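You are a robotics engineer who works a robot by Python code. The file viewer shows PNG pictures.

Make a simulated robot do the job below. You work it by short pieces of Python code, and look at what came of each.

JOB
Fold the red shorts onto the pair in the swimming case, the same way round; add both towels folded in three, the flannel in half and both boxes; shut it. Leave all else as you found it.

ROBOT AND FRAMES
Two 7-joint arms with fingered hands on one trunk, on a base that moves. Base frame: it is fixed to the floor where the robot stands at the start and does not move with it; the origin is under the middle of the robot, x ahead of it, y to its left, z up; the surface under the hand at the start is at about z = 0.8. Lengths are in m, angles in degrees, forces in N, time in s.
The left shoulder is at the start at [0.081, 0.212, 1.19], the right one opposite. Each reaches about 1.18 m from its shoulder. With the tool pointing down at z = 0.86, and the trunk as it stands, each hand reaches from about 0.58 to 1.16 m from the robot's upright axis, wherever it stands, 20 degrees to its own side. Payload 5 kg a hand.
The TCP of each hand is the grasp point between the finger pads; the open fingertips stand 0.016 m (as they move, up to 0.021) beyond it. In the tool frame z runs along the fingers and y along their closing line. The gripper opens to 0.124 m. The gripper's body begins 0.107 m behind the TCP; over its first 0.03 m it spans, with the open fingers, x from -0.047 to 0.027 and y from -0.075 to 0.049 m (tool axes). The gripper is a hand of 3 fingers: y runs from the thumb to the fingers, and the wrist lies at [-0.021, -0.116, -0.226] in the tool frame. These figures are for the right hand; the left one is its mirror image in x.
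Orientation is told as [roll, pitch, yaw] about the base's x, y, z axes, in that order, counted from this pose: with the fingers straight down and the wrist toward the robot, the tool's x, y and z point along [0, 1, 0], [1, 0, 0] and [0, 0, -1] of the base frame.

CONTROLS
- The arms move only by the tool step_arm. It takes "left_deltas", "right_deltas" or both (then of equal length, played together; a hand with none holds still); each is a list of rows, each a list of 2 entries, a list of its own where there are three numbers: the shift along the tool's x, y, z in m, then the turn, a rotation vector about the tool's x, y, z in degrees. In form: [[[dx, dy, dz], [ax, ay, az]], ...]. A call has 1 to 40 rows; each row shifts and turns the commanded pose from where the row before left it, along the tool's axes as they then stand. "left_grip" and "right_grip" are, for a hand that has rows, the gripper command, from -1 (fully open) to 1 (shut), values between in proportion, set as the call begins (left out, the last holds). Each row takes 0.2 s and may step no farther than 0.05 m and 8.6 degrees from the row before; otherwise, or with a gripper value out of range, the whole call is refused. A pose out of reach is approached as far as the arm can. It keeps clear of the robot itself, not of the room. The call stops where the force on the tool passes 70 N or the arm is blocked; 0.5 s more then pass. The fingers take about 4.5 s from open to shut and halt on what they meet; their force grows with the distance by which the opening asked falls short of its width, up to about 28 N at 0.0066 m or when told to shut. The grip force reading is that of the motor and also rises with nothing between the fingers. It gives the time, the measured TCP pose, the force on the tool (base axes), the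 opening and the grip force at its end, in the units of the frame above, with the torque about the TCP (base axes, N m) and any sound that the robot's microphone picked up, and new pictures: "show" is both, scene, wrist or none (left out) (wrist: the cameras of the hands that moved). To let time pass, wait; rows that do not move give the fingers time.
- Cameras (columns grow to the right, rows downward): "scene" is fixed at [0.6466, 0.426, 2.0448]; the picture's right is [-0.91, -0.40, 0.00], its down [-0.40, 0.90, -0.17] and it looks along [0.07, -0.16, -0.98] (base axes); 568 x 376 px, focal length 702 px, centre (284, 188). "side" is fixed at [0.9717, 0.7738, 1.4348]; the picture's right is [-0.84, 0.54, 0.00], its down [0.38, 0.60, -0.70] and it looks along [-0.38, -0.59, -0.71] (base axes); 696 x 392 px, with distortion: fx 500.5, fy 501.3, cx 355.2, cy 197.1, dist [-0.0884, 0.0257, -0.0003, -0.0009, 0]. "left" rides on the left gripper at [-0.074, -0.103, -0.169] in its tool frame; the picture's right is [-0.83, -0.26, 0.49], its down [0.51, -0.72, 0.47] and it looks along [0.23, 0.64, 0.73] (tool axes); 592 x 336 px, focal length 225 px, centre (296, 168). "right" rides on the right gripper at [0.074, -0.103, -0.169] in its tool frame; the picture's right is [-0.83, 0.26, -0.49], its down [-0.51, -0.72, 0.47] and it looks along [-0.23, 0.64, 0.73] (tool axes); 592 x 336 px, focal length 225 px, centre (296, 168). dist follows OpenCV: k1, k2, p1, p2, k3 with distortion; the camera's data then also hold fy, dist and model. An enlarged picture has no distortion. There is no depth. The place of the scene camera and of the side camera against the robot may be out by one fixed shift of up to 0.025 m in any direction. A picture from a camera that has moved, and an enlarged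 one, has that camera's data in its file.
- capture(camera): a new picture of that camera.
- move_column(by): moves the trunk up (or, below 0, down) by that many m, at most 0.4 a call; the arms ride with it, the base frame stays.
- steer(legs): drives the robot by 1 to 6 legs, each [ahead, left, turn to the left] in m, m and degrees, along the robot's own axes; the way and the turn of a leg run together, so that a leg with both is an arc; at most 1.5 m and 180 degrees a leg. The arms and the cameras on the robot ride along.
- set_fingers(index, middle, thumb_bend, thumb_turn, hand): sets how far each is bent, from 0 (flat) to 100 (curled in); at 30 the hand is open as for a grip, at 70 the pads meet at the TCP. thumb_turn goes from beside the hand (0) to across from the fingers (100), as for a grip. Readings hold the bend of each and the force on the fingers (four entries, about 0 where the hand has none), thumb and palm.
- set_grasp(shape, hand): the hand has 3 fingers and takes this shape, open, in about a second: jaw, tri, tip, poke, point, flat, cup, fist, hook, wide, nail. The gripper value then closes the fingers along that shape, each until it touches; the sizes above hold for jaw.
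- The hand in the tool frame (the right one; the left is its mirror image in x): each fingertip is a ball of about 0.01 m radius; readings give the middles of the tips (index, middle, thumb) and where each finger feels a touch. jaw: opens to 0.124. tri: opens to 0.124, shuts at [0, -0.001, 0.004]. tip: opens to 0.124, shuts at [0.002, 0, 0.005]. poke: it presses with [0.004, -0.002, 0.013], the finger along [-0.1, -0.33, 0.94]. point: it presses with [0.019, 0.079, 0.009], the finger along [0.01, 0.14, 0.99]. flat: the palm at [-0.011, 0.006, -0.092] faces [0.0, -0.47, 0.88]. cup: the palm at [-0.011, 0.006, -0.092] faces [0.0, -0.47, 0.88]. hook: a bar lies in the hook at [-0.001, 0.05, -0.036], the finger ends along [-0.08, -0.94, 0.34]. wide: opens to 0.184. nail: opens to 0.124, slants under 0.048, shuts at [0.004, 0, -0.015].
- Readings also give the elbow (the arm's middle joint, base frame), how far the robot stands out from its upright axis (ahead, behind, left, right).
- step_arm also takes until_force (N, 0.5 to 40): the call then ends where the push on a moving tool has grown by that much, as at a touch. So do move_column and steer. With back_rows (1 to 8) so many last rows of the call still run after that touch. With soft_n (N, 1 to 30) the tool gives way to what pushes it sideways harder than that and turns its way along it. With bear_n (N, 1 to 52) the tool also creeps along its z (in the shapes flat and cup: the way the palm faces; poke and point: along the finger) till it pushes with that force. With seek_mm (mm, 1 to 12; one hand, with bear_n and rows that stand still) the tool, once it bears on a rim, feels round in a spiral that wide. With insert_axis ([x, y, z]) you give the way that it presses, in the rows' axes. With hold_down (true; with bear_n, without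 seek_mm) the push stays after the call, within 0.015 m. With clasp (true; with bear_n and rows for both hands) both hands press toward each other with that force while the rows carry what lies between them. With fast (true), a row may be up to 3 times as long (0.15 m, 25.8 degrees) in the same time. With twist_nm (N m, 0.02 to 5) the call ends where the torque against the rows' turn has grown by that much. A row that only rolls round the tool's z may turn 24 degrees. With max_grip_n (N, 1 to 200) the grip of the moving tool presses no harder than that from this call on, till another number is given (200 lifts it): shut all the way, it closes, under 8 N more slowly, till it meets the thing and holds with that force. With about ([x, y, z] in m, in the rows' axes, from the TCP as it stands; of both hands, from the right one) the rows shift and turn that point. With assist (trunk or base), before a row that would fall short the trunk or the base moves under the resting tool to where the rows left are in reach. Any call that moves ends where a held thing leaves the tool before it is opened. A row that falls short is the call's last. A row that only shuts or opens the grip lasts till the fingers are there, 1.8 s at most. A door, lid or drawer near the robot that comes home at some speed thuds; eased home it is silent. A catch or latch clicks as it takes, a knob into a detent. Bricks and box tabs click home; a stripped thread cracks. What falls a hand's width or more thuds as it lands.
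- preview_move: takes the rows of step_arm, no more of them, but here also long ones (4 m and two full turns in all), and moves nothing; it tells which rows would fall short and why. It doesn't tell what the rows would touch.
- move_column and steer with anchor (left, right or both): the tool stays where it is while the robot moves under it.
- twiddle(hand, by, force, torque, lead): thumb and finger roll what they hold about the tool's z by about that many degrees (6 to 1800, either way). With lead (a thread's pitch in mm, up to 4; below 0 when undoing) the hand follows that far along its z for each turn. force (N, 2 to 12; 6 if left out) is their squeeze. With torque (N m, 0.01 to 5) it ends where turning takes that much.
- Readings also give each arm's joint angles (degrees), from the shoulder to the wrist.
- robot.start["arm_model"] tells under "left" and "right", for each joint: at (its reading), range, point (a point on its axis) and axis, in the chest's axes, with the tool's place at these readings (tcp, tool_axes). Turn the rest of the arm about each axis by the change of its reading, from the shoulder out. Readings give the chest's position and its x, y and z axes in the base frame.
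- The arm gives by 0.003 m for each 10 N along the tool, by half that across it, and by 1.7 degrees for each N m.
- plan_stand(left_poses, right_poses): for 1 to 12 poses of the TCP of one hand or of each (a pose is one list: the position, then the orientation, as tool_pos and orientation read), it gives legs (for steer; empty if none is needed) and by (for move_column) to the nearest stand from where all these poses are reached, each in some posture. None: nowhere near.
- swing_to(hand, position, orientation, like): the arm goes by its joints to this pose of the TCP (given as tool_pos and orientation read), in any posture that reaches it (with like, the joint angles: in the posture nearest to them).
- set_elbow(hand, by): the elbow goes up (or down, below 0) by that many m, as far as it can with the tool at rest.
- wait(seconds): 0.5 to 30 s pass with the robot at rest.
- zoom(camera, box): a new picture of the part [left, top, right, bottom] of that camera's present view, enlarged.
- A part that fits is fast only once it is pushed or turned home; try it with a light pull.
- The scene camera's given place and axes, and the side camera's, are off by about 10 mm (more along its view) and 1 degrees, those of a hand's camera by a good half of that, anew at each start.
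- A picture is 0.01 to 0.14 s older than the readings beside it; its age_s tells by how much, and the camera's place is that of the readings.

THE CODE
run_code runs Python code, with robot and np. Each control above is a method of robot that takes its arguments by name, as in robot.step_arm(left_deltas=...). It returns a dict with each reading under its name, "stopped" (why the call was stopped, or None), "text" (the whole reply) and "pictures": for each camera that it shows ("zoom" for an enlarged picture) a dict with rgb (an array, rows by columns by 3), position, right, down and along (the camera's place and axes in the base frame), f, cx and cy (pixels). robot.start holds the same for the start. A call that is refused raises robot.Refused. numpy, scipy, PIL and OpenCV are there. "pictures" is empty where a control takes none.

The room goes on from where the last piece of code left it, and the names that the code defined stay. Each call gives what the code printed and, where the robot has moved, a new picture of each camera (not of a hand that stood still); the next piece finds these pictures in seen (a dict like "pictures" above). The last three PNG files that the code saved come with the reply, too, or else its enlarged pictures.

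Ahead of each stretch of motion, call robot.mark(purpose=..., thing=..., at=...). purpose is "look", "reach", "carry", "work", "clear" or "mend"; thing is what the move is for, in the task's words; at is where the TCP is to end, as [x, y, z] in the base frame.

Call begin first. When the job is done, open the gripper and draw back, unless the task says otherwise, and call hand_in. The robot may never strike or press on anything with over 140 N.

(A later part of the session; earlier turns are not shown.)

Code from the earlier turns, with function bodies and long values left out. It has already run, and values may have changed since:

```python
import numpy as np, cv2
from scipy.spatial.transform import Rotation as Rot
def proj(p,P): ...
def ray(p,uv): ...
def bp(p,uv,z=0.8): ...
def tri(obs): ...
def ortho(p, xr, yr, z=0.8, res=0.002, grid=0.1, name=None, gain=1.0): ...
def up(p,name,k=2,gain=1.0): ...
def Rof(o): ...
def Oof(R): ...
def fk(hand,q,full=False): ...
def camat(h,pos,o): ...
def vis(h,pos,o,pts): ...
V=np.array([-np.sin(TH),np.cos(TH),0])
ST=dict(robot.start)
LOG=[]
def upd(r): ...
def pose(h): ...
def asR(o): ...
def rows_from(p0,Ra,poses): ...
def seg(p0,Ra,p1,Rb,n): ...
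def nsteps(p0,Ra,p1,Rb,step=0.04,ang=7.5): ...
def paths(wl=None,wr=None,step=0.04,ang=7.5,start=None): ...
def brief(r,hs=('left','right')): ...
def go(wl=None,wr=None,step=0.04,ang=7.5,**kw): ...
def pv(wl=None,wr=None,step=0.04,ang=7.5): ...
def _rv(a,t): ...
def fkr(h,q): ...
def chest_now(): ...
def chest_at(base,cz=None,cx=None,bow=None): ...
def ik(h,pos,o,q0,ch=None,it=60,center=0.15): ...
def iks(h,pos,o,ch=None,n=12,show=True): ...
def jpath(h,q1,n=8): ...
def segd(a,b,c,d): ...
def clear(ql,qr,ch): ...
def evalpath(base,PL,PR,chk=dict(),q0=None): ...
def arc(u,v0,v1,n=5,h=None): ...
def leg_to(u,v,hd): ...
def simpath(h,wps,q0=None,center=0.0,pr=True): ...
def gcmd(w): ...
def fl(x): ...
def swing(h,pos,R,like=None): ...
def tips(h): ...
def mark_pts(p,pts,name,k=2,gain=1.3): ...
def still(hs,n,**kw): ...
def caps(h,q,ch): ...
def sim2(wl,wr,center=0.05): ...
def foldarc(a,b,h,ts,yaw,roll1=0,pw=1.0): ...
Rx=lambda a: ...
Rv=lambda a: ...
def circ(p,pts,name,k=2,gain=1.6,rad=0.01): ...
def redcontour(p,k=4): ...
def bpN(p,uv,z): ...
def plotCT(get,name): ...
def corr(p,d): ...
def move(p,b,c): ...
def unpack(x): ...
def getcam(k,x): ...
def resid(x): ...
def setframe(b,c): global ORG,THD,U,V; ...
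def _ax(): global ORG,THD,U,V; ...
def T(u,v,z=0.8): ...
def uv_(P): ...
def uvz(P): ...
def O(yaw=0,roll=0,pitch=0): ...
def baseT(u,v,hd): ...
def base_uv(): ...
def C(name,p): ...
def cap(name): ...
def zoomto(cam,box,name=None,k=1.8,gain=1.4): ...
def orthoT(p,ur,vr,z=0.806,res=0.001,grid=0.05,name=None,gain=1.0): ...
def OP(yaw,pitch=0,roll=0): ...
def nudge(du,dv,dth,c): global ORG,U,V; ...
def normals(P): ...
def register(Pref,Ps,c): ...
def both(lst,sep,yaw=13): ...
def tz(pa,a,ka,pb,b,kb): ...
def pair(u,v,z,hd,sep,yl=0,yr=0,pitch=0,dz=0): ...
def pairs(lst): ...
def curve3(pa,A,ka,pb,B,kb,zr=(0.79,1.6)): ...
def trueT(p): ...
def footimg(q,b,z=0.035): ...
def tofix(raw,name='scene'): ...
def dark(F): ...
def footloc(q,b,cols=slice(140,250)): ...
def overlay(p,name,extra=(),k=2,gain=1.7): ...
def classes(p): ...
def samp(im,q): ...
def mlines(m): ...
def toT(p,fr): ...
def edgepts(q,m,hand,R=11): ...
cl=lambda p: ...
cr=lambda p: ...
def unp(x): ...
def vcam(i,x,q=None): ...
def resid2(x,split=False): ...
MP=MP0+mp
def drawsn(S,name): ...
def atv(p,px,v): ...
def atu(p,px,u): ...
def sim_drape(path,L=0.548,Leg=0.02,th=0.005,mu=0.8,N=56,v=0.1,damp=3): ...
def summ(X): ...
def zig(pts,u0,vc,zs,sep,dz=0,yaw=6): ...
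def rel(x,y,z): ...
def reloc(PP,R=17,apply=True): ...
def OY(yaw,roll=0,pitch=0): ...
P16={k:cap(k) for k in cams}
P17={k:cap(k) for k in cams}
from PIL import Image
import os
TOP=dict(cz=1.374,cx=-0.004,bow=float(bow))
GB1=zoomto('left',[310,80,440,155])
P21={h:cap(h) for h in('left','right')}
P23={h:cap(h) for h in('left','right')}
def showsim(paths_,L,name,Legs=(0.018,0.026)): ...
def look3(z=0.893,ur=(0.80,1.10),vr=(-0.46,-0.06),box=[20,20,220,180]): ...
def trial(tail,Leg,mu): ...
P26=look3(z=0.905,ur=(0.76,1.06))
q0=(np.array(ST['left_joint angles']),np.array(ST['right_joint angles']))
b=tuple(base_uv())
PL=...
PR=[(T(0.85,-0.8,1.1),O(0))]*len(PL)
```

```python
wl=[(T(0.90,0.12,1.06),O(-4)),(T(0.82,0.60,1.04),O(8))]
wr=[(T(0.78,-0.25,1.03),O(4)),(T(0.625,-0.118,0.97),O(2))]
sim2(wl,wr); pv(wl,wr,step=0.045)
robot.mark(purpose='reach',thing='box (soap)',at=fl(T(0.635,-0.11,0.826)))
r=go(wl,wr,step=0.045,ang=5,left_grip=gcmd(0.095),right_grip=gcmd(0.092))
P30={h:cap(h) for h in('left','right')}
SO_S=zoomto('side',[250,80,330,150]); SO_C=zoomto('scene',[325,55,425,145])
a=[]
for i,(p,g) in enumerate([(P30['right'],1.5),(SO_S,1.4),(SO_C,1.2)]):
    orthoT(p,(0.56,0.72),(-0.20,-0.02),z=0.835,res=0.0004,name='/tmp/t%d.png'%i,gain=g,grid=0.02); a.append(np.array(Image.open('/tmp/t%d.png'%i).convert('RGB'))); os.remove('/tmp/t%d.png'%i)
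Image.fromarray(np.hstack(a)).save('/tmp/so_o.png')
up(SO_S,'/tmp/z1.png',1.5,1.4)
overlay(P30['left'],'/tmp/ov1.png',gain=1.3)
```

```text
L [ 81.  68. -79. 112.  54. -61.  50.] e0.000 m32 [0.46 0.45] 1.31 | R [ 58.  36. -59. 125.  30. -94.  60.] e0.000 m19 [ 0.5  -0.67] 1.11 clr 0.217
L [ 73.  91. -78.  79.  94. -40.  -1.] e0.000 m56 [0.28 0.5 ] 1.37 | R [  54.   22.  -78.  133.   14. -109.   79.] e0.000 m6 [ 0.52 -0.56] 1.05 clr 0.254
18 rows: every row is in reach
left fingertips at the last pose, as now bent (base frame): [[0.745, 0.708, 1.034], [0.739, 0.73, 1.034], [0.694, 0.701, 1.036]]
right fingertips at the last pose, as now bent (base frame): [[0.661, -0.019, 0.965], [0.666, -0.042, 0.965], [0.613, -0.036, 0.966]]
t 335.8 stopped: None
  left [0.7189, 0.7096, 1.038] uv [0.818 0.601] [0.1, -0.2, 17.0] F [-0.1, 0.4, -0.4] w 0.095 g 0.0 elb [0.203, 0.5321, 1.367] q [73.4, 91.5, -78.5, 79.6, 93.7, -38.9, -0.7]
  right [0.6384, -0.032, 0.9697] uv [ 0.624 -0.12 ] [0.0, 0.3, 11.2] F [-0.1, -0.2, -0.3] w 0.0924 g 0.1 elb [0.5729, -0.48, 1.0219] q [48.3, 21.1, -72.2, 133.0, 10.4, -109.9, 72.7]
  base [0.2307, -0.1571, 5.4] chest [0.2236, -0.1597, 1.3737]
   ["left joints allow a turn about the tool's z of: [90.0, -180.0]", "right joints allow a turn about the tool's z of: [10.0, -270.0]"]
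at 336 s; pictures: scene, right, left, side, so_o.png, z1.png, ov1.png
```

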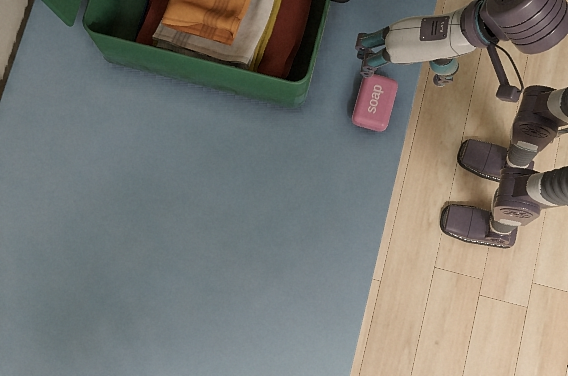

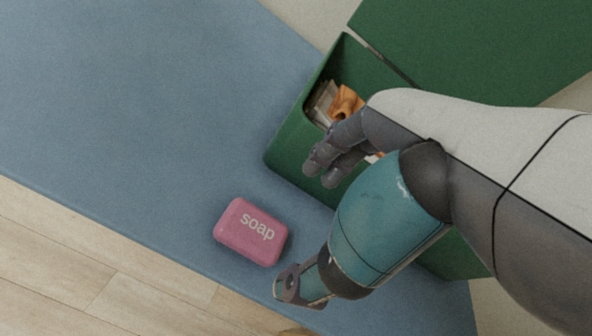

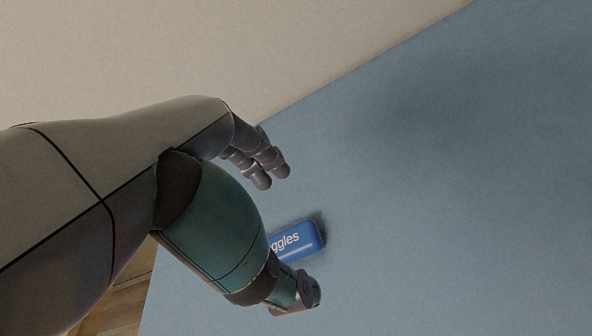

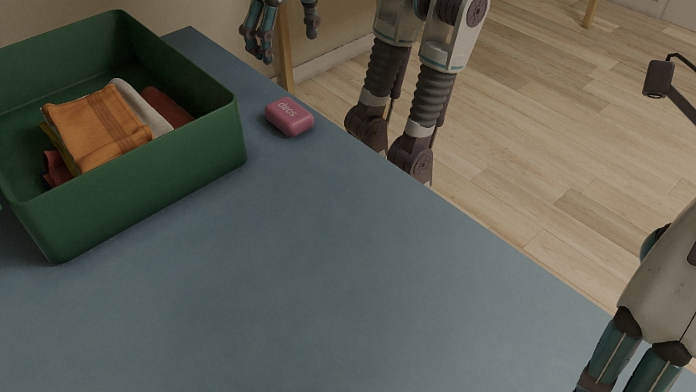

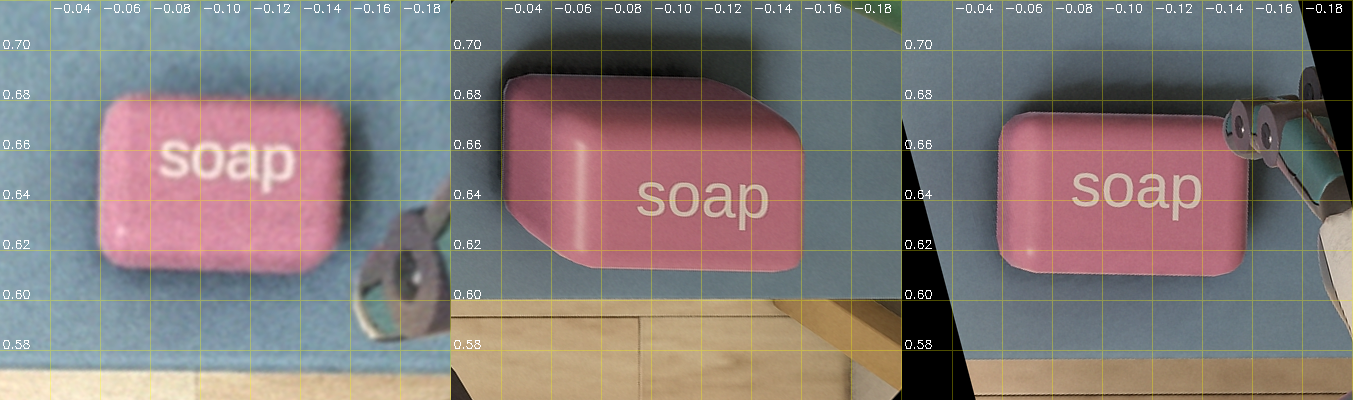

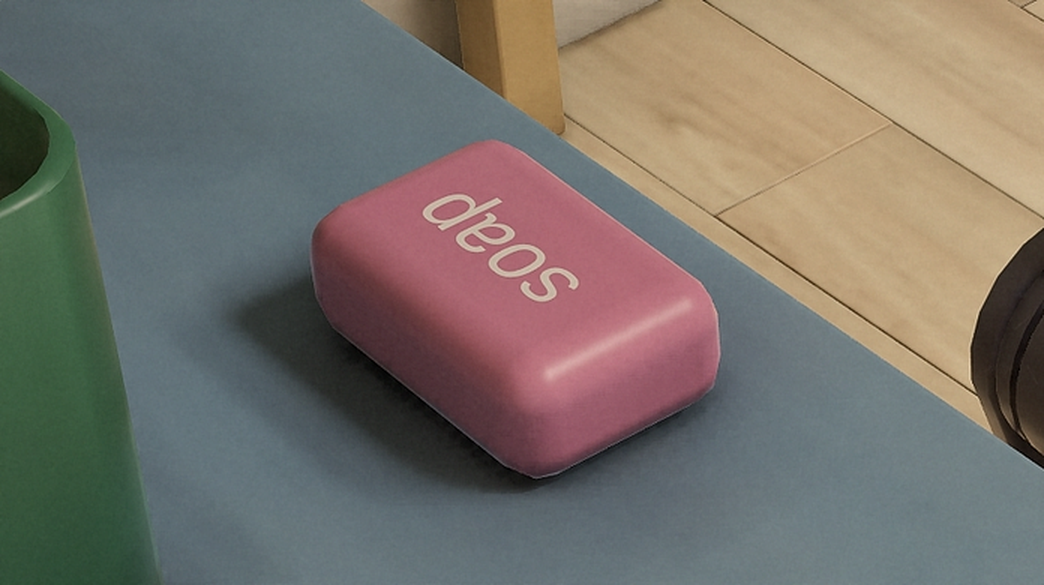

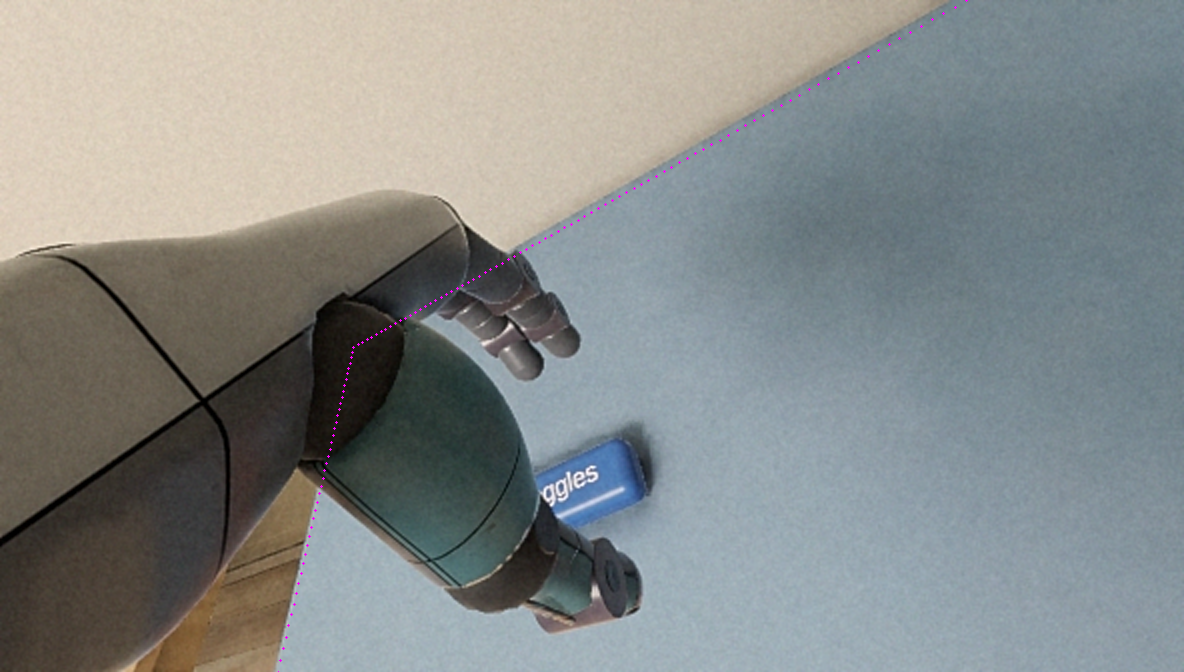

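```python
wr=[(T(0.645,-0.110,0.885),O(-1)),(T(0.647,-0.109,0.831),O(-1.5))]
simpath('right',wr+[(T(0.66,-0.13,0.95),O(-1)),(T(0.76,-0.25,1.03),O(0)),(T(1.0,-0.47,1.02),O(0)),(T(1.04,-0.487,0.95),O(0)),(T(1.04,-0.487,0.835),O(0))])
robot.mark(purpose='reach',thing='box (soap)',at=fl(wr[-1][0]))
r=go(None,wr,step=0.018,ang=5)
r=still(['right'],1,right_grip=gcmd(0.04),max_grip_n=14)
r2=cap('right'); up(r2,'/tmp/z1.png',2,1.4)
zoomto('side',[235,30,355,150],'/tmp/z2.png',k=1.5)
```

```text
right [  45.   22.  -76.  124.    4. -101.   76.] err 0.000 marg 14 elb [ 0.46 -0.55] 1.0
   right [ 42.  22. -78. 119.   1. -96.  78.] err 0.000 marg 19 elb [ 0.45 -0.56] 0.99
   right [  48.   22.  -71.  129.   10. -107.   73.] err 0.000 marg 8 elb [ 0.49 -0.56] 1.02
   right [ 55.  34. -57. 127.  27. -99.  63.] err 0.000 marg 16 elb [ 0.5  -0.66] 1.1
   right [ 63.  40. -50.  90.  42. -72.  34.] err 0.000 marg 43 elb [ 0.5 -0.7] 1.16
   right [ 61.  37. -51.  79.  41. -64.  30.] err 0.000 marg 51 elb [ 0.52 -0.68] 1.14
   right [ 57.  33. -53.  70.  37. -53.  29.] err 0.000 marg 56 elb [ 0.51 -0.65] 1.1
t 338.0 stopped: None
  right [0.6598, -0.0178, 0.831] uv [ 0.648 -0.109] [-0.4, 0.0, 7.4] F [0.0, -0.5, -0.3] w 0.0924 g 0.1 elb [0.5341, -0.491, 0.995] q [42.7, 22.0, -78.6, 119.1, 1.1, -95.9, 77.7]
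  base [0.2308, -0.1571, 5.4] chest [0.2233, -0.1594, 1.3739]
   ["right joints allow a turn about the tool's z of: [30.0, -270.0]"]
t 339.6 stopped: None
  right [0.6597, -0.018, 0.8312] uv [ 0.647 -0.109] [-0.4, 0.0, 7.4] F [0.5, -0.2, 0.0] w 0.0568 g 13.4 elb [0.5341, -0.491, 0.995] q [42.7, 22.1, -78.6, 119.2, 1.1, -95.9, 77.7]
  base [0.2307, -0.1571, 5.4] chest [0.2234, -0.1595, 1.3739]
   ["right joints allow a turn about the tool's z of: [30.0, -270.0]"]
   right ff [8.1, 5.5, 0.1, 0.1, 13.3, 0.0] tipz [0.8268 0.8261 0.8274]
at 340 s; pictures: scene, right, side, z1.png, z2.png
```

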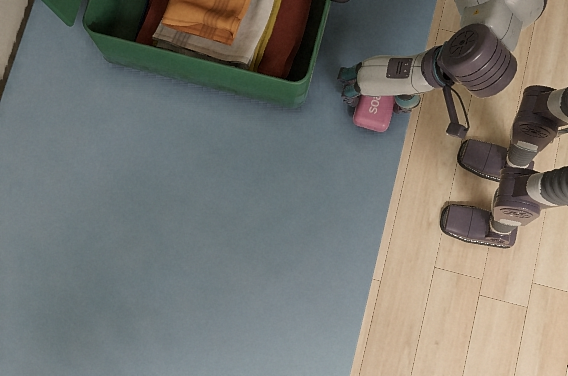

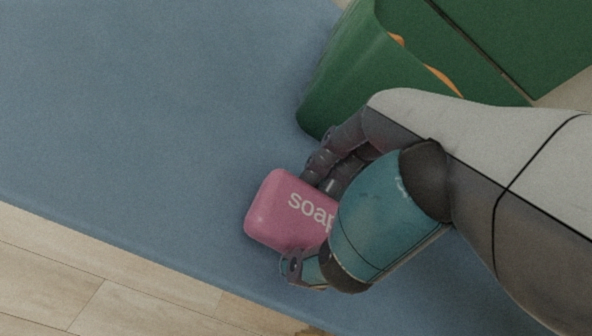

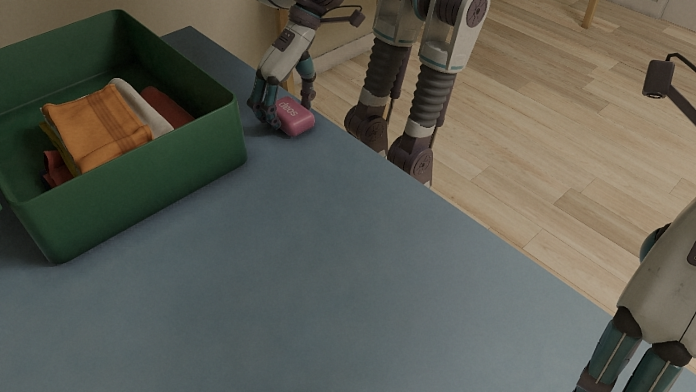

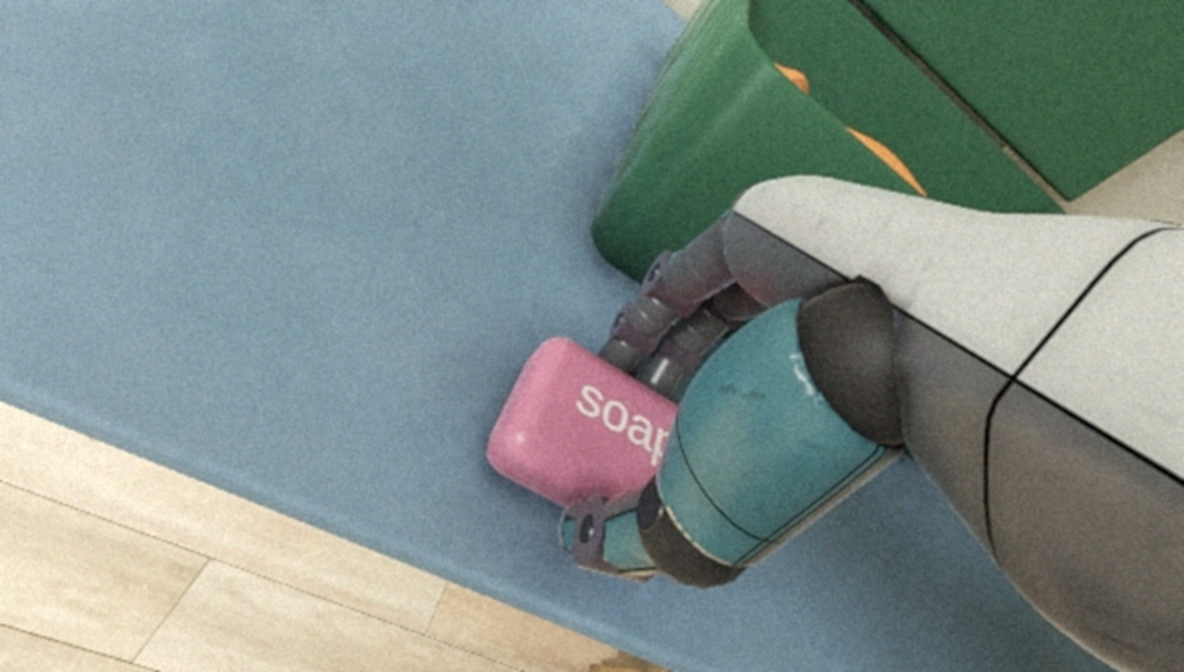

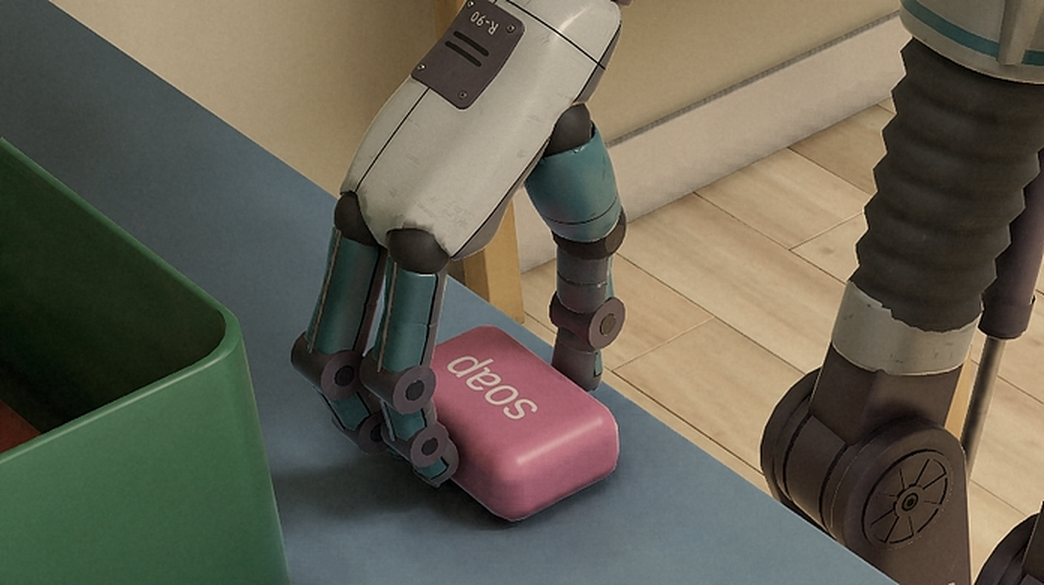

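```python
wr=[(T(0.652,-0.118,0.90),O(-1.5)),(T(0.675,-0.17,0.99),O(-1.5)),(T(0.78,-0.28,1.02),O(-1.5)),(T(0.98,-0.455,1.02),O(-1.5)),(T(1.035,-0.485,0.975),O(-1.5))]
pv(None,wr,step=0.03)
robot.mark(purpose='carry',thing='box (soap)',at=fl(T(1.04,-0.487,0.836)))
r=go(None,wr,step=0.03,ang=5)
P31={'right':cap('right')}
overlay(P31['right'],'/tmp/ov2.png',gain=1.7)
orthoT(P31['right'],(0.80,1.18),(-0.60,-0.25),z=0.812,res=0.0006,name='/tmp/o1.png',gain=2)
zoomto('side',[0,0,260,200],'/tmp/z2.png',k=1.5)
```

```text
25 rows: every row is in reach
right fingertips at the last pose, as now bent (base frame): [[1.135, -0.319, 0.97], [1.138, -0.344, 0.97], [1.058, -0.338, 0.97]]
t 345.3 stopped: None
  right [1.0982, -0.3327, 0.9742] uv [ 1.032 -0.487] [0.4, -0.2, 7.0] F [-0.2, -0.4, -1.4] w 0.0568 g 14.2 elb [0.615, -0.608, 1.1491] q [61.9, 37.7, -50.2, 81.8, 40.4, -66.5, 32.4]
  base [0.2307, -0.1571, 5.4] chest [0.2234, -0.1595, 1.3736]
   ["right joints allow a turn about the tool's z of: [130.0, -100.0]"]
at 345 s; pictures: scene, right, side, ov2.png, o1.png, z2.png
```

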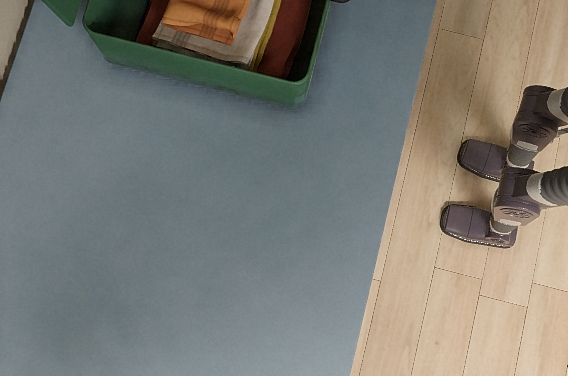

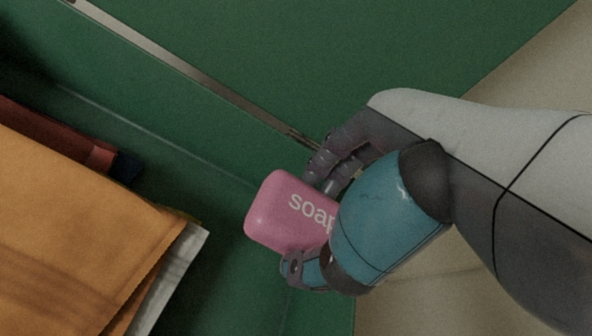

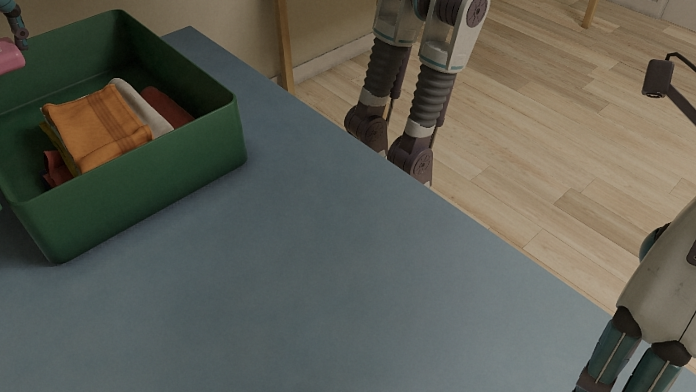

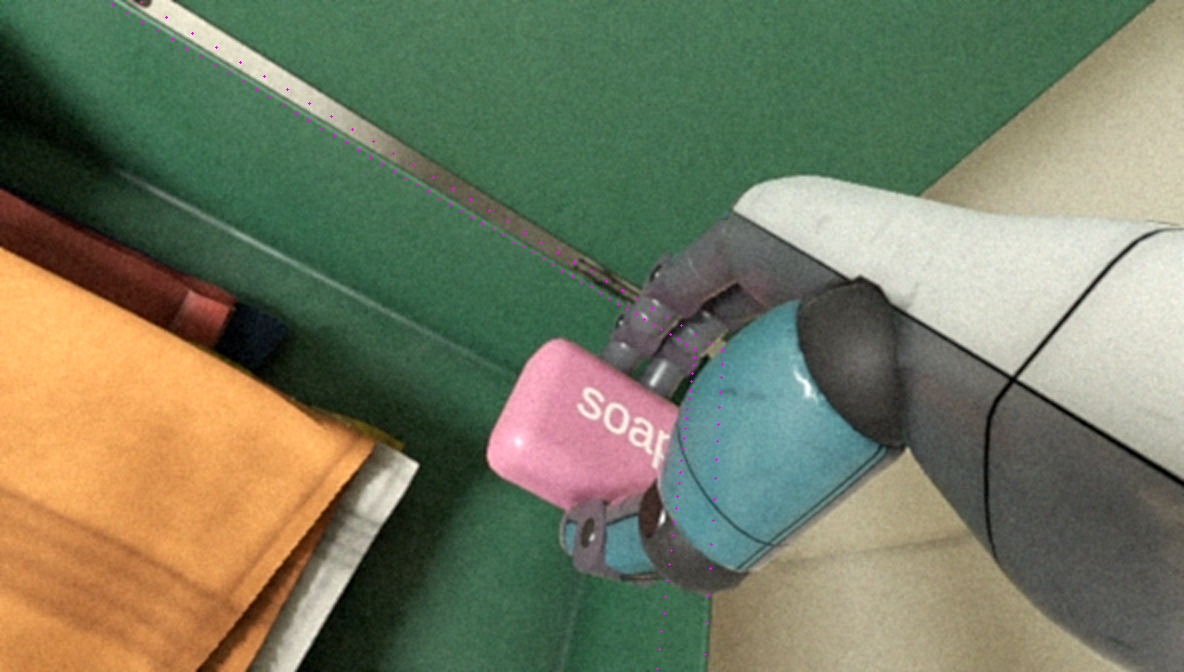

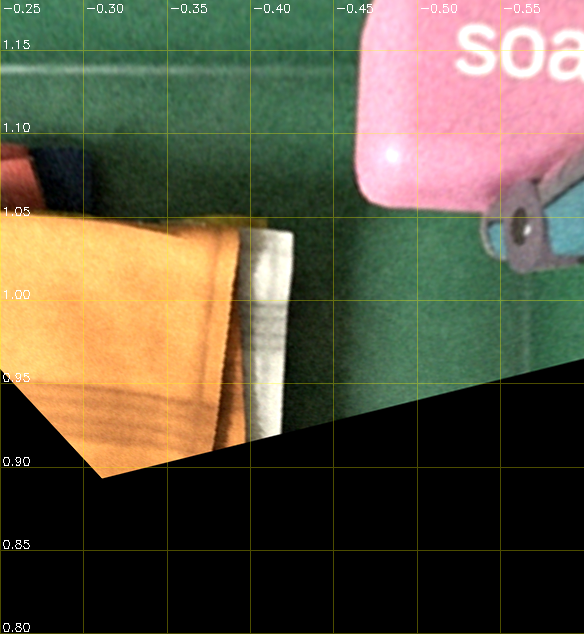

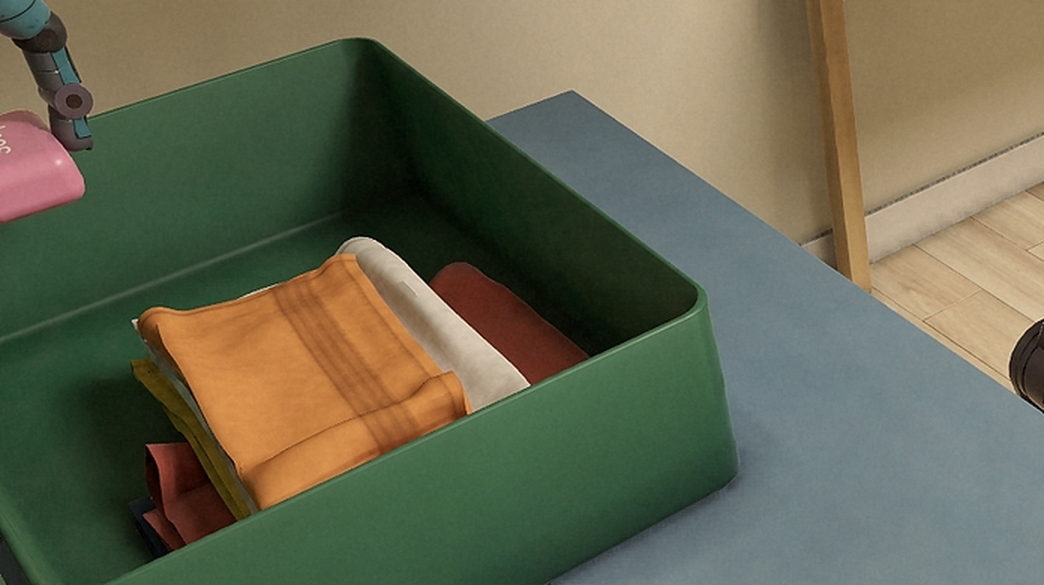

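```python
robot.mark(purpose='carry',thing='box (soap)',at=fl(T(1.036,-0.490,0.836)))
r=go(None,[(T(1.036,-0.490,0.93),O(-1)),(T(1.036,-0.490,0.852),O(-0.5))],step=0.02)
r=go(None,[(T(1.036,-0.490,0.826),O(-0.5))],step=0.003,until_force=3)
zoomto('side',[0,0,260,200],'/tmp/z2.png',k=1.5)
```

```text
t 347.9 stopped: None
  right [1.1021, -0.3351, 0.8526] uv [ 1.036 -0.49 ] [-0.1, 0.0, 8.6] F [-0.1, 0.1, -1.3] w 0.0568 g 14.2 elb [0.6019, -0.5841, 1.109] q [56.6, 34.3, -52.3, 72.4, 37.5, -55.3, 29.2]
  base [0.2307, -0.1571, 5.4] chest [0.2235, -0.1595, 1.3739]
   ["right joints allow a turn about the tool's z of: [110.0, -80.0]"]
t 349.9 stopped: stopped in row 7 (right hand): the force on the tool changed by as much as was asked; the commanded pose now lies on the row's line, as far along as the tool got
  right [1.1023, -0.3346, 0.8376] uv [ 1.036 -0.49 ] [-0.1, 0.1, 8.1] F [-0.8, -0.2, 0.7] w 0.0574 g 14.3 elb [0.6031, -0.5801, 1.1073] q [56.5, 33.8, -53.2, 71.1, 37.0, -54.0, 30.1]
  base [0.2308, -0.1571, 5.4] chest [0.2235, -0.1595, 1.3739]
   ["right joints allow a turn about the tool's z of: [110.0, -80.0]", "stopped in row 7 (right hand): the force on the tool changed by as much as was asked; the commanded pose now lies on the row's line, as far along as the tool got"]
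at 350 s; pictures: scene, right, side, z2.png
```

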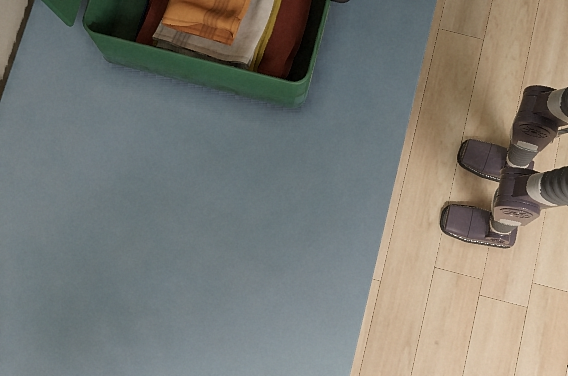

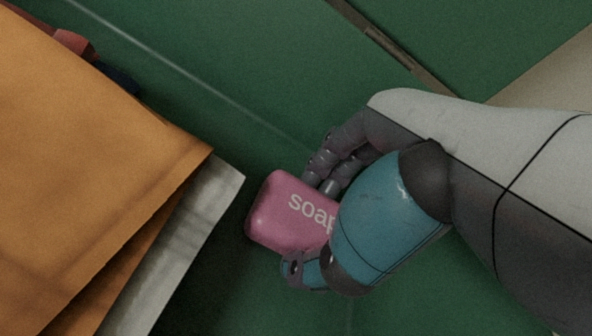

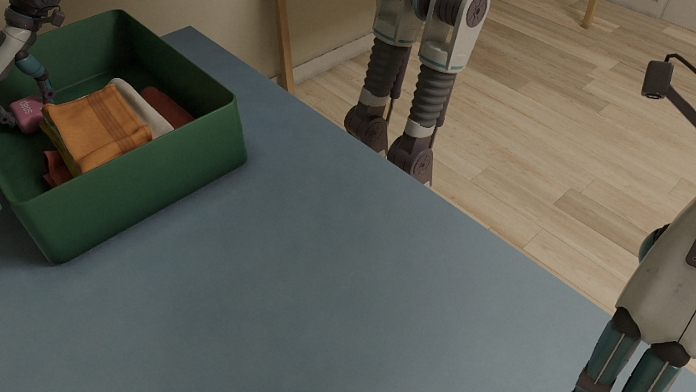

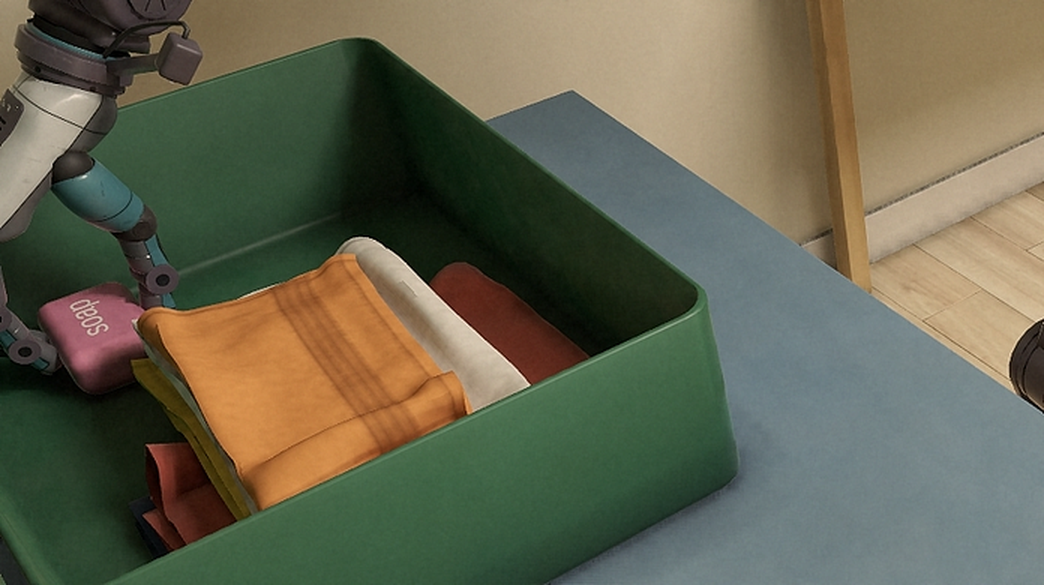

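```python
print(MP)
ims=[P23['right'],P23['left'],P26['left'],P26['right'],P16['left'],P16['right'],P17['left'],P17['right']]
rows=[np.hstack([np.clip(ims[i]['rgb']*1.6,0,255),np.clip(ims[i+1]['rgb']*1.6,0,255)]) for i in range(0,8,2)]
Image.fromarray(np.vstack(rows).astype(np.uint8)).save('/tmp/lid.png')
```

```text
[ 0.5719  1.2997 -0.646   1.1669  0.8047  0.2541  0.7691  1.143  -0.5655 -0.0683  0.9481  0.4483  1.1574  0.9637  1.2226  1.3276]
at 350 s; pictures: lid.png
```

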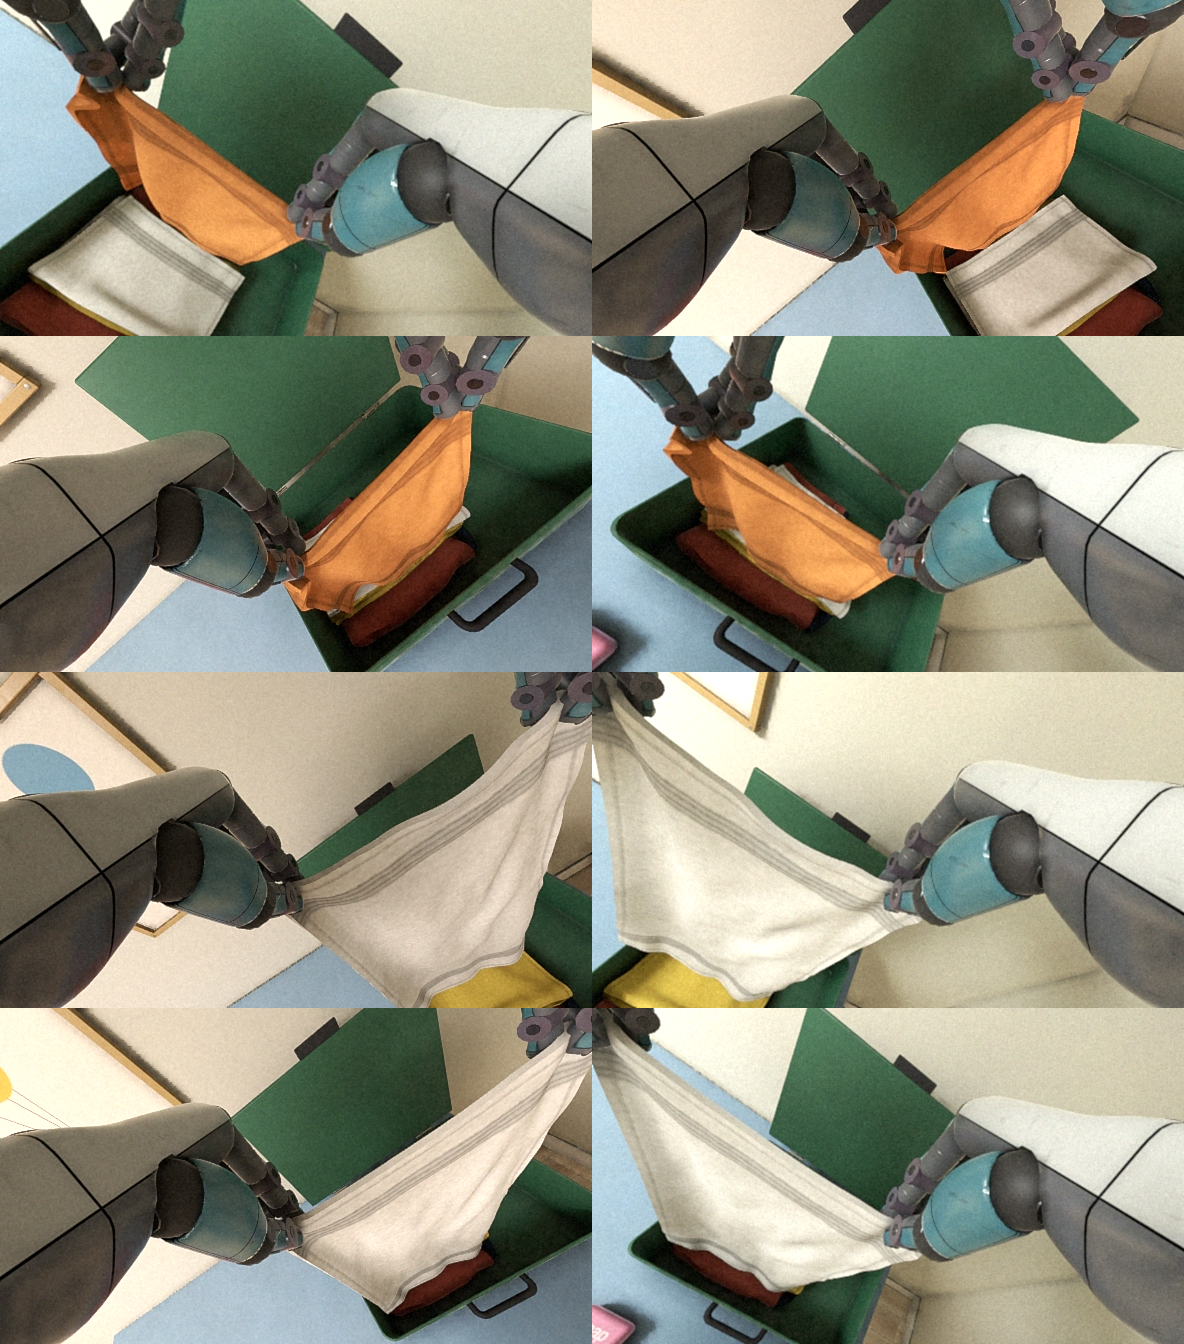

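```python
def lidpose(th,dl,psi=0,H=(1.15,0.955),R=0.40,v=-0.316):
    a=np.radians(th); p=T(H[0]-R*np.cos(a),v,H[1]+R*np.sin(a))
    Rl=Rot.from_rotvec(V*np.radians(th-90+dl)).as_matrix()@OP(0,0,psi)
    return p,Rl
b=tuple(base_uv())
for nm,chk in [('top',TOP),('1.30',dict(cz=1.302,cx=0.033,bow=21.6))]:
  ch=chest_at(baseT(*b),**chk)
  for h,psi in (('right',0),('right',20),('left',0),('left',-20)):
    q=np.array(ST['right_joint angles']); out=[]
    for th in np.linspace(101,0,11):
        dl=np.interp(th,[0,101],[30,-35]); s=ik(h,*lidpose(th,dl,psi),q,ch,center=0.05); q=s['q']; out.append(s)
    print(nm,h,psi,'err',np.round([s['err'] for s in out],3).max(),'marg',[round(s['marg']) for s in out],np.round(out[0]['q']),np.round(out[-1]['q']),uvz(out[-1]['elbow']))
```

```text
top right 0 err 0.0 marg [38, 46, 43, 36, 24, 14, 8, 5, 6, 12, 21] [ 91.  15. -51.  59.  31. -63.  31.] [ 18.  44. -58. 123. -70. -60.  96.] [ 0.258 -0.708  1.012]
top right 20 err 0.0 marg [41, 49, 50, 37, 25, 16, 10, 7, 9, 14, 23] [ 88.  18. -44.  58.  48. -54.  26.] [ -9.  18. -12. 121. -62.  -1.  85.] [ 0.089 -0.531  0.926]
top left 0 err 0.0 marg [23, 31, 33, 26, 20, 15, 13, 18, 20, 25, 33] [ 96.   0. -56.  47.  21. -66.  45.] [ 20.  15. -64. 111. -76. -69.  80.] [0.34  0.116 0.912]
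top left -20 err 0.0 marg [29, 36, 41, 41, 30, 22, 16, 14, 16, 21, 30] [ 90.   6. -49.  54.  31. -56.  45.] [ 22.  25. -64. 114. -73. -54.  98.] [0.357 0.195 0.938]
1.30 right 0 err 0.05 marg [39, 39, 36, 32, 20, 10, 2, 0, 0, 1, 9] [106.  16. -47.  64.  32. -71.  30.] [ 36.  49. -64. 135. -63. -68.  89.] [ 0.318 -0.742  0.972]
1.30 right 20 err 0.019 marg [41, 49, 47, 33, 21, 11, 3, 0, 0, 3, 11] [102.  18. -40.  64.  47. -62.  28.] [  8.  39. -26. 133. -63. -24.  96.] [ 0.166 -0.684  0.918]
1.30 left 0 err 0.0 marg [24, 31, 26, 21, 15, 9, 3, 2, 12, 16, 23] [111.   1. -53.  53.  22. -74.  43.] [ 33.  15. -65. 121. -73. -74.  69.] [0.379 0.112 0.836]
1.30 left -20 err 0.0 marg [30, 36, 40, 36, 26, 17, 10, 7, 7, 11, 18] [105.   7. -45.  60.  31. -64.  46.] [ 38.  27. -68. 126. -65. -62.  88.] [0.416 0.205 0.875]
at 350 s; pictures: none, as the robot has not moved
```

```python
GB2=zoomto('left',[240,190,350,280])
a=[]
for i,(p,g) in enumerate([(GB2,1.4),(GB1,1.4),(P21['left'],1.4)]):
    orthoT(p,(0.78,0.96),(0.60,0.84),z=0.848,res=0.0005,name='/tmp/t%d.png'%i,gain=g,grid=0.02); a.append(np.array(Image.open('/tmp/t%d.png'%i).convert('RGB'))); os.remove('/tmp/t%d.png'%i)
Image.fromarray(np.hstack(a)).save('/tmp/go_o.png')
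up(GB1,'/tmp/z1.png',1.5,1.4); up(GB2,'/tmp/z2.png',1.5,1.4)
print(uvz(GB1['position']),uvz(GB2['position']),uvz(P21['left']['position']))
```

```text
[0.526 0.598 1.218] [0.73  0.511 1.206] [0.558 0.671 1.125]
at 350 s; pictures: go_o.png, z1.png, z2.png
```

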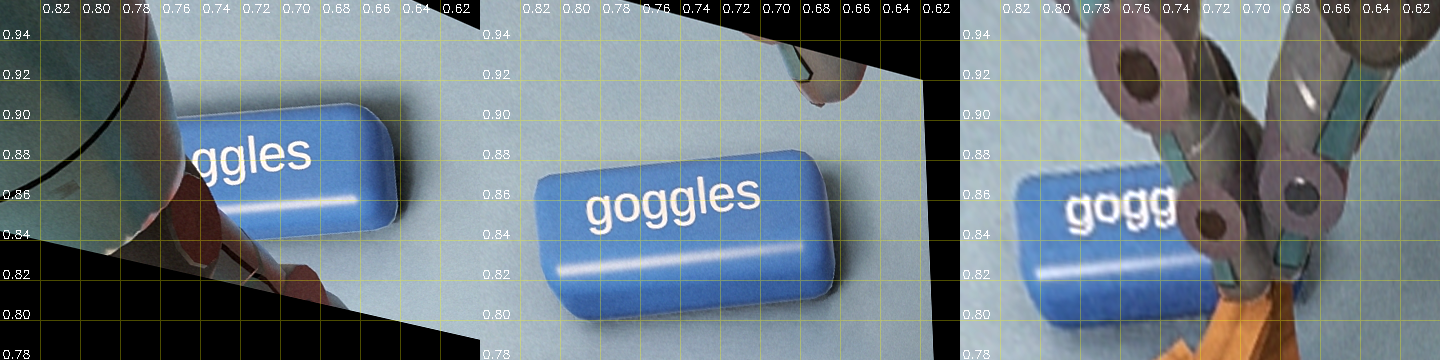

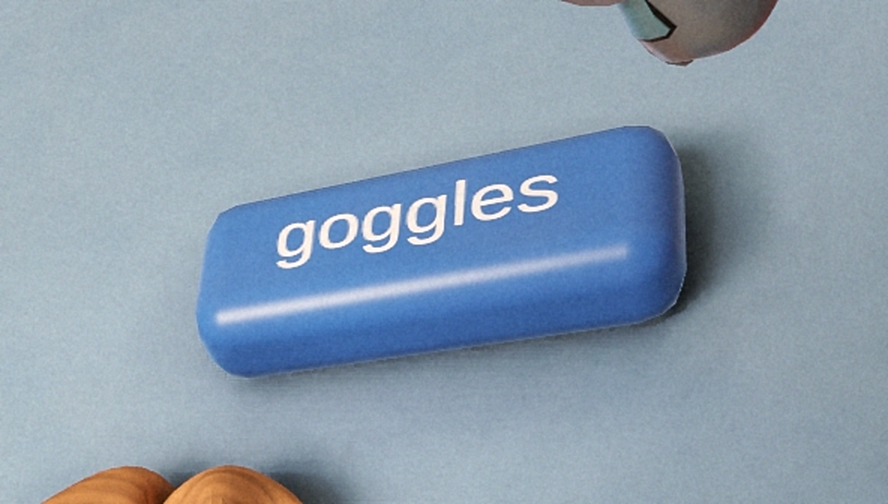

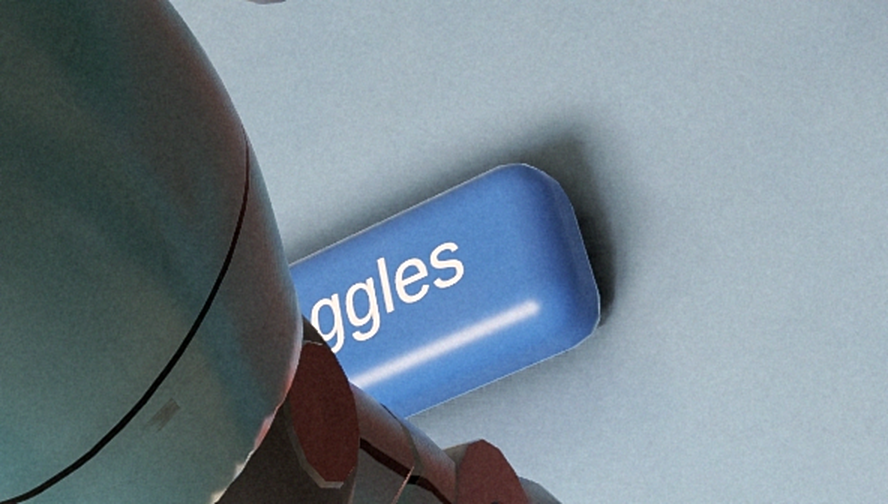

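```python
ql=np.array(ST['left_joint angles'])
for nm,chk in [('top',TOP),('1.34',dict(cz=1.34,cx=0.015,bow=16)),('1.30',dict(cz=1.302,cx=0.033,bow=21.6))]:
    ch=chest_at(baseT(*b),**chk)
    for z,roll in ((0.99,0),(0.83,0),(0.83,8),(0.83,14),(0.83,20)):
        s=ik('left',T(0.878,0.725,z),OY(5,roll),ql,ch,center=0.03); print(nm,z,roll,np.round(s['q']),round(s['err'],3))
ch=chest_at(baseT(*b),**TOP)
for h,psi in (('right',0),('right',15),('right',30),('left',0),('left',-20)):
    q=np.array(ST['right_joint angles']); out=[]
    for th in np.linspace(101,0,11):
        dl=np.interp(th,[0,45,101],[25,22,-35]); s=ik(h,*lidpose(th,dl,psi),q,ch,center=0.05); q=s['q']; out.append(s)
    print(h,psi,'err',np.round([s['err'] for s in out],3).max(),'marg',[round(s['marg']) for s in out],np.round(out[0]['q']),np.round(out[6]['q']),np.round(out[-1]['q']),uvz(out[-1]['elbow']))
```

```text
top 0.99 0 [ 71.  72. -70.  36. 113. -48. -40.] 0.0
top 0.83 0 [ 58.  58. -50.  16. 113. -45. -57.] 0.019
top 0.83 8 [ 60.  61. -66.  23. 118. -36. -53.] 0.0
top 0.83 14 [ 59.  65. -72.  34. 109. -28. -41.] 0.0
top 0.83 20 [ 61.  67. -78.  41.  95. -22. -25.] 0.0
1.34 0.99 0 [ 78.  77. -68.  43. 110. -50. -35.] 0.0
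1.34 0.83 0 [ 67.  63. -62.  22. 122. -45. -54.] 0.0
1.34 0.83 8 [ 65.  69. -68.  37. 114. -34. -42.] 0.0
1.34 0.83 14 [ 66.  72. -73.  45. 104. -28. -32.] 0.0
1.34 0.83 20 [ 67.  73. -77.  50.  88. -24. -17.] 0.0
1.30 0.99 0 [ 83.  81. -65.  49. 107. -52. -32.] 0.0
1.30 0.83 0 [ 70.  72. -64.  36. 121. -43. -46.] 0.0
1.30 0.83 8 [ 71.  76. -69.  47. 111. -34. -36.] 0.0
1.30 0.83 14 [ 72.  77. -72.  52.  99. -29. -25.] 0.0
1.30 0.83 20 [ 72.  79. -74.  57.  83. -26. -12.] 0.0
right 0 err 0.0 marg [38, 44, 38, 35, 30, 21, 12, 5, 5, 11, 23] [ 91.  15. -51.  59.  31. -63.  31.] [ 81.  49. -71. 132.  22. -84.  74.] [ 26.  47. -70. 121. -75. -68. 104.] [ 0.302 -0.724  1.037]
right 15 err 0.0 marg [40, 47, 48, 41, 30, 21, 12, 6, 6, 13, 25] [ 88.  17. -45.  58.  44. -56.  28.] [ 66.  53. -55. 132.  27. -68.  71.] [ 11.  46. -49. 119. -86. -43. 121.] [ 0.221 -0.722  1.022]
right 30 err 0.0 marg [41, 49, 55, 43, 32, 23, 14, 9, 10, 17, 29] [ 86.  18. -40.  55.  59. -50.  21.] [ 52.  53. -40. 130.  35. -53.  67.] [ -8.  18.  -8. 115. -38.  16.  67.] [ 0.098 -0.526  0.923]
left 0 err 0.0 marg [23, 30, 31, 25, 21, 19, 15, 7, 6, 22, 34] [ 96.   0. -56.  47.  21. -66.  45.] [ 100.   22.  -92.  120.   26. -100.   97.] [ 31.  19. -77. 108. -76. -81.  87.] [0.417 0.141 0.943]
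left -20 err 0.0 marg [29, 35, 40, 38, 34, 27, 19, 14, 14, 21, 32] [ 90.   6. -49.  54.  31. -56.  45.] [ 77.  29. -70. 125.  14. -86.  88.] [ 30.  28. -74. 112. -77. -62. 105.] [0.406 0.21  0.962]
at 350 s; pictures: none, as the robot has not moved
```

```python
robot.mark(purpose='clear',thing='box (soap)',at=fl(T(1.03,-0.49,1.0)))
r=still(['right'],1,right_grip=gcmd(0.078))
r=go(None,[(T(1.034,-0.490,0.90),O(-0.5)),(T(1.025,-0.492,1.0),O(0))],step=0.03)
wr=[(T(1.0,-0.60,1.12),OY(12,0,-15)),(T(0.97,-0.72,1.24),OY(28,0,-38))]
wl=[(T(0.85,0.66,0.99),OY(6,7)),(T(0.874,0.708,0.915),OY(5,12))]
sim2(wl,wr); pv(wl,wr,step=0.03)
robot.mark(purpose='reach',thing='box (goggles)',at=fl(T(0.878,0.727,0.83)))
r=go(wl,wr,step=0.03,ang=5,right_grip=gcmd(0.05),left_grip=gcmd(0.088))
P32={h:cap(h) for h in('left','right')}
GB3=zoomto('left',[200,160,400,330],'/tmp/z1.png',k=1.5)
orthoT(GB3,(0.78,0.96),(0.60,0.84),z=0.846,res=0.0004,name='/tmp/go_o.png',gain=1.4,grid=0.02)
overlay(P32['right'],'/tmp/ov2.png',gain=1.5)
```

```text
t 351.7 stopped: None
  right [1.1027, -0.3348, 0.8375] uv [ 1.037 -0.49 ] [-0.1, 0.0, 8.1] F [-0.1, -0.4, 0.0] w 0.0759 g 0.0 elb [0.6031, -0.5801, 1.1073] q [56.5, 33.8, -53.2, 71.0, 37.0, -53.9, 30.1]
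  base [0.2308, -0.1571, 5.4] chest [0.2234, -0.1595, 1.3739]
   ["right joints allow a turn about the tool's z of: [110.0, -80.0]"]
   right ff [0.1, 0.1, 0.0, 0.0, 0.0, 0.0] tipz [0.8326 0.8328 0.8344]
t 353.6 stopped: None
  right [1.0911, -0.3386, 0.9999] uv [ 1.025 -0.492] [0.1, 0.1, 9.0] F [-0.3, 0.0, 0.0] w 0.0759 g 0.1 elb [0.6141, -0.6181, 1.161] q [62.9, 39.2, -49.8, 83.8, 43.0, -68.1, 30.1]
  base [0.2307, -0.1571, 5.4] chest [0.2229, -0.1594, 1.3742]
   ["right joints allow a turn about the tool's z of: [140.0, -110.0]"]
L [ 71.  84. -79.  66.  94. -36. -12.] e0.000 m63 [0.34 0.49] 1.34 | R [ 61.  55. -42.  92.  59. -53.  12.] e0.000 m52 [ 0.43 -0.79] 1.21 clr 0.293
L [ 66.  74. -77.  49. 101. -31. -26.] e0.000 m47 [0.4  0.47] 1.29 | R [ 51.  64. -24.  84. 108. -42. -39.] e0.000 m56 [ 0.35 -0.83] 1.23 clr 0.293
12 rows: every row is in reach
left fingertips at the last pose, as now bent (base frame): [[0.816, 0.829, 0.91], [0.81, 0.853, 0.915], [0.702, 0.81, 0.914]]
right fingertips at the last pose, as now bent (base frame): [[1.1, -0.541, 1.266], [1.115, -0.56, 1.267], [1.042, -0.595, 1.207]]
t 357.3 stopped: None
  left [0.7587, 0.8227, 0.9169] uv [0.874 0.707] [12.0, -0.1, 13.7] F [0.2, 0.2, -0.3] w 0.0878 g 0.1 elb [0.32, 0.5162, 1.2899] q [65.9, 74.5, -77.2, 49.3, 100.5, -31.2, -25.8]
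  right [1.0724, -0.5721, 1.2402] uv [ 0.97 -0.72] [-0.2, -38.1, 36.9] F [-0.1, -0.2, -0.4] w 0.0498 g 0.1 elb [0.4778, -0.7701, 1.222] q [50.7, 63.0, -23.1, 83.9, 106.8, -42.2, -39.3]
  base [0.2307, -0.1571, 5.4] chest [0.2228, -0.1595, 1.3744]
   ["left joints allow a turn about the tool's z of: [30.0, 0.0]", "right joints allow a turn about the tool's z of: [20.0, -140.0]"]
at 357 s; pictures: scene, right, left, side, z1.png, go_o.png, ov2.png
```

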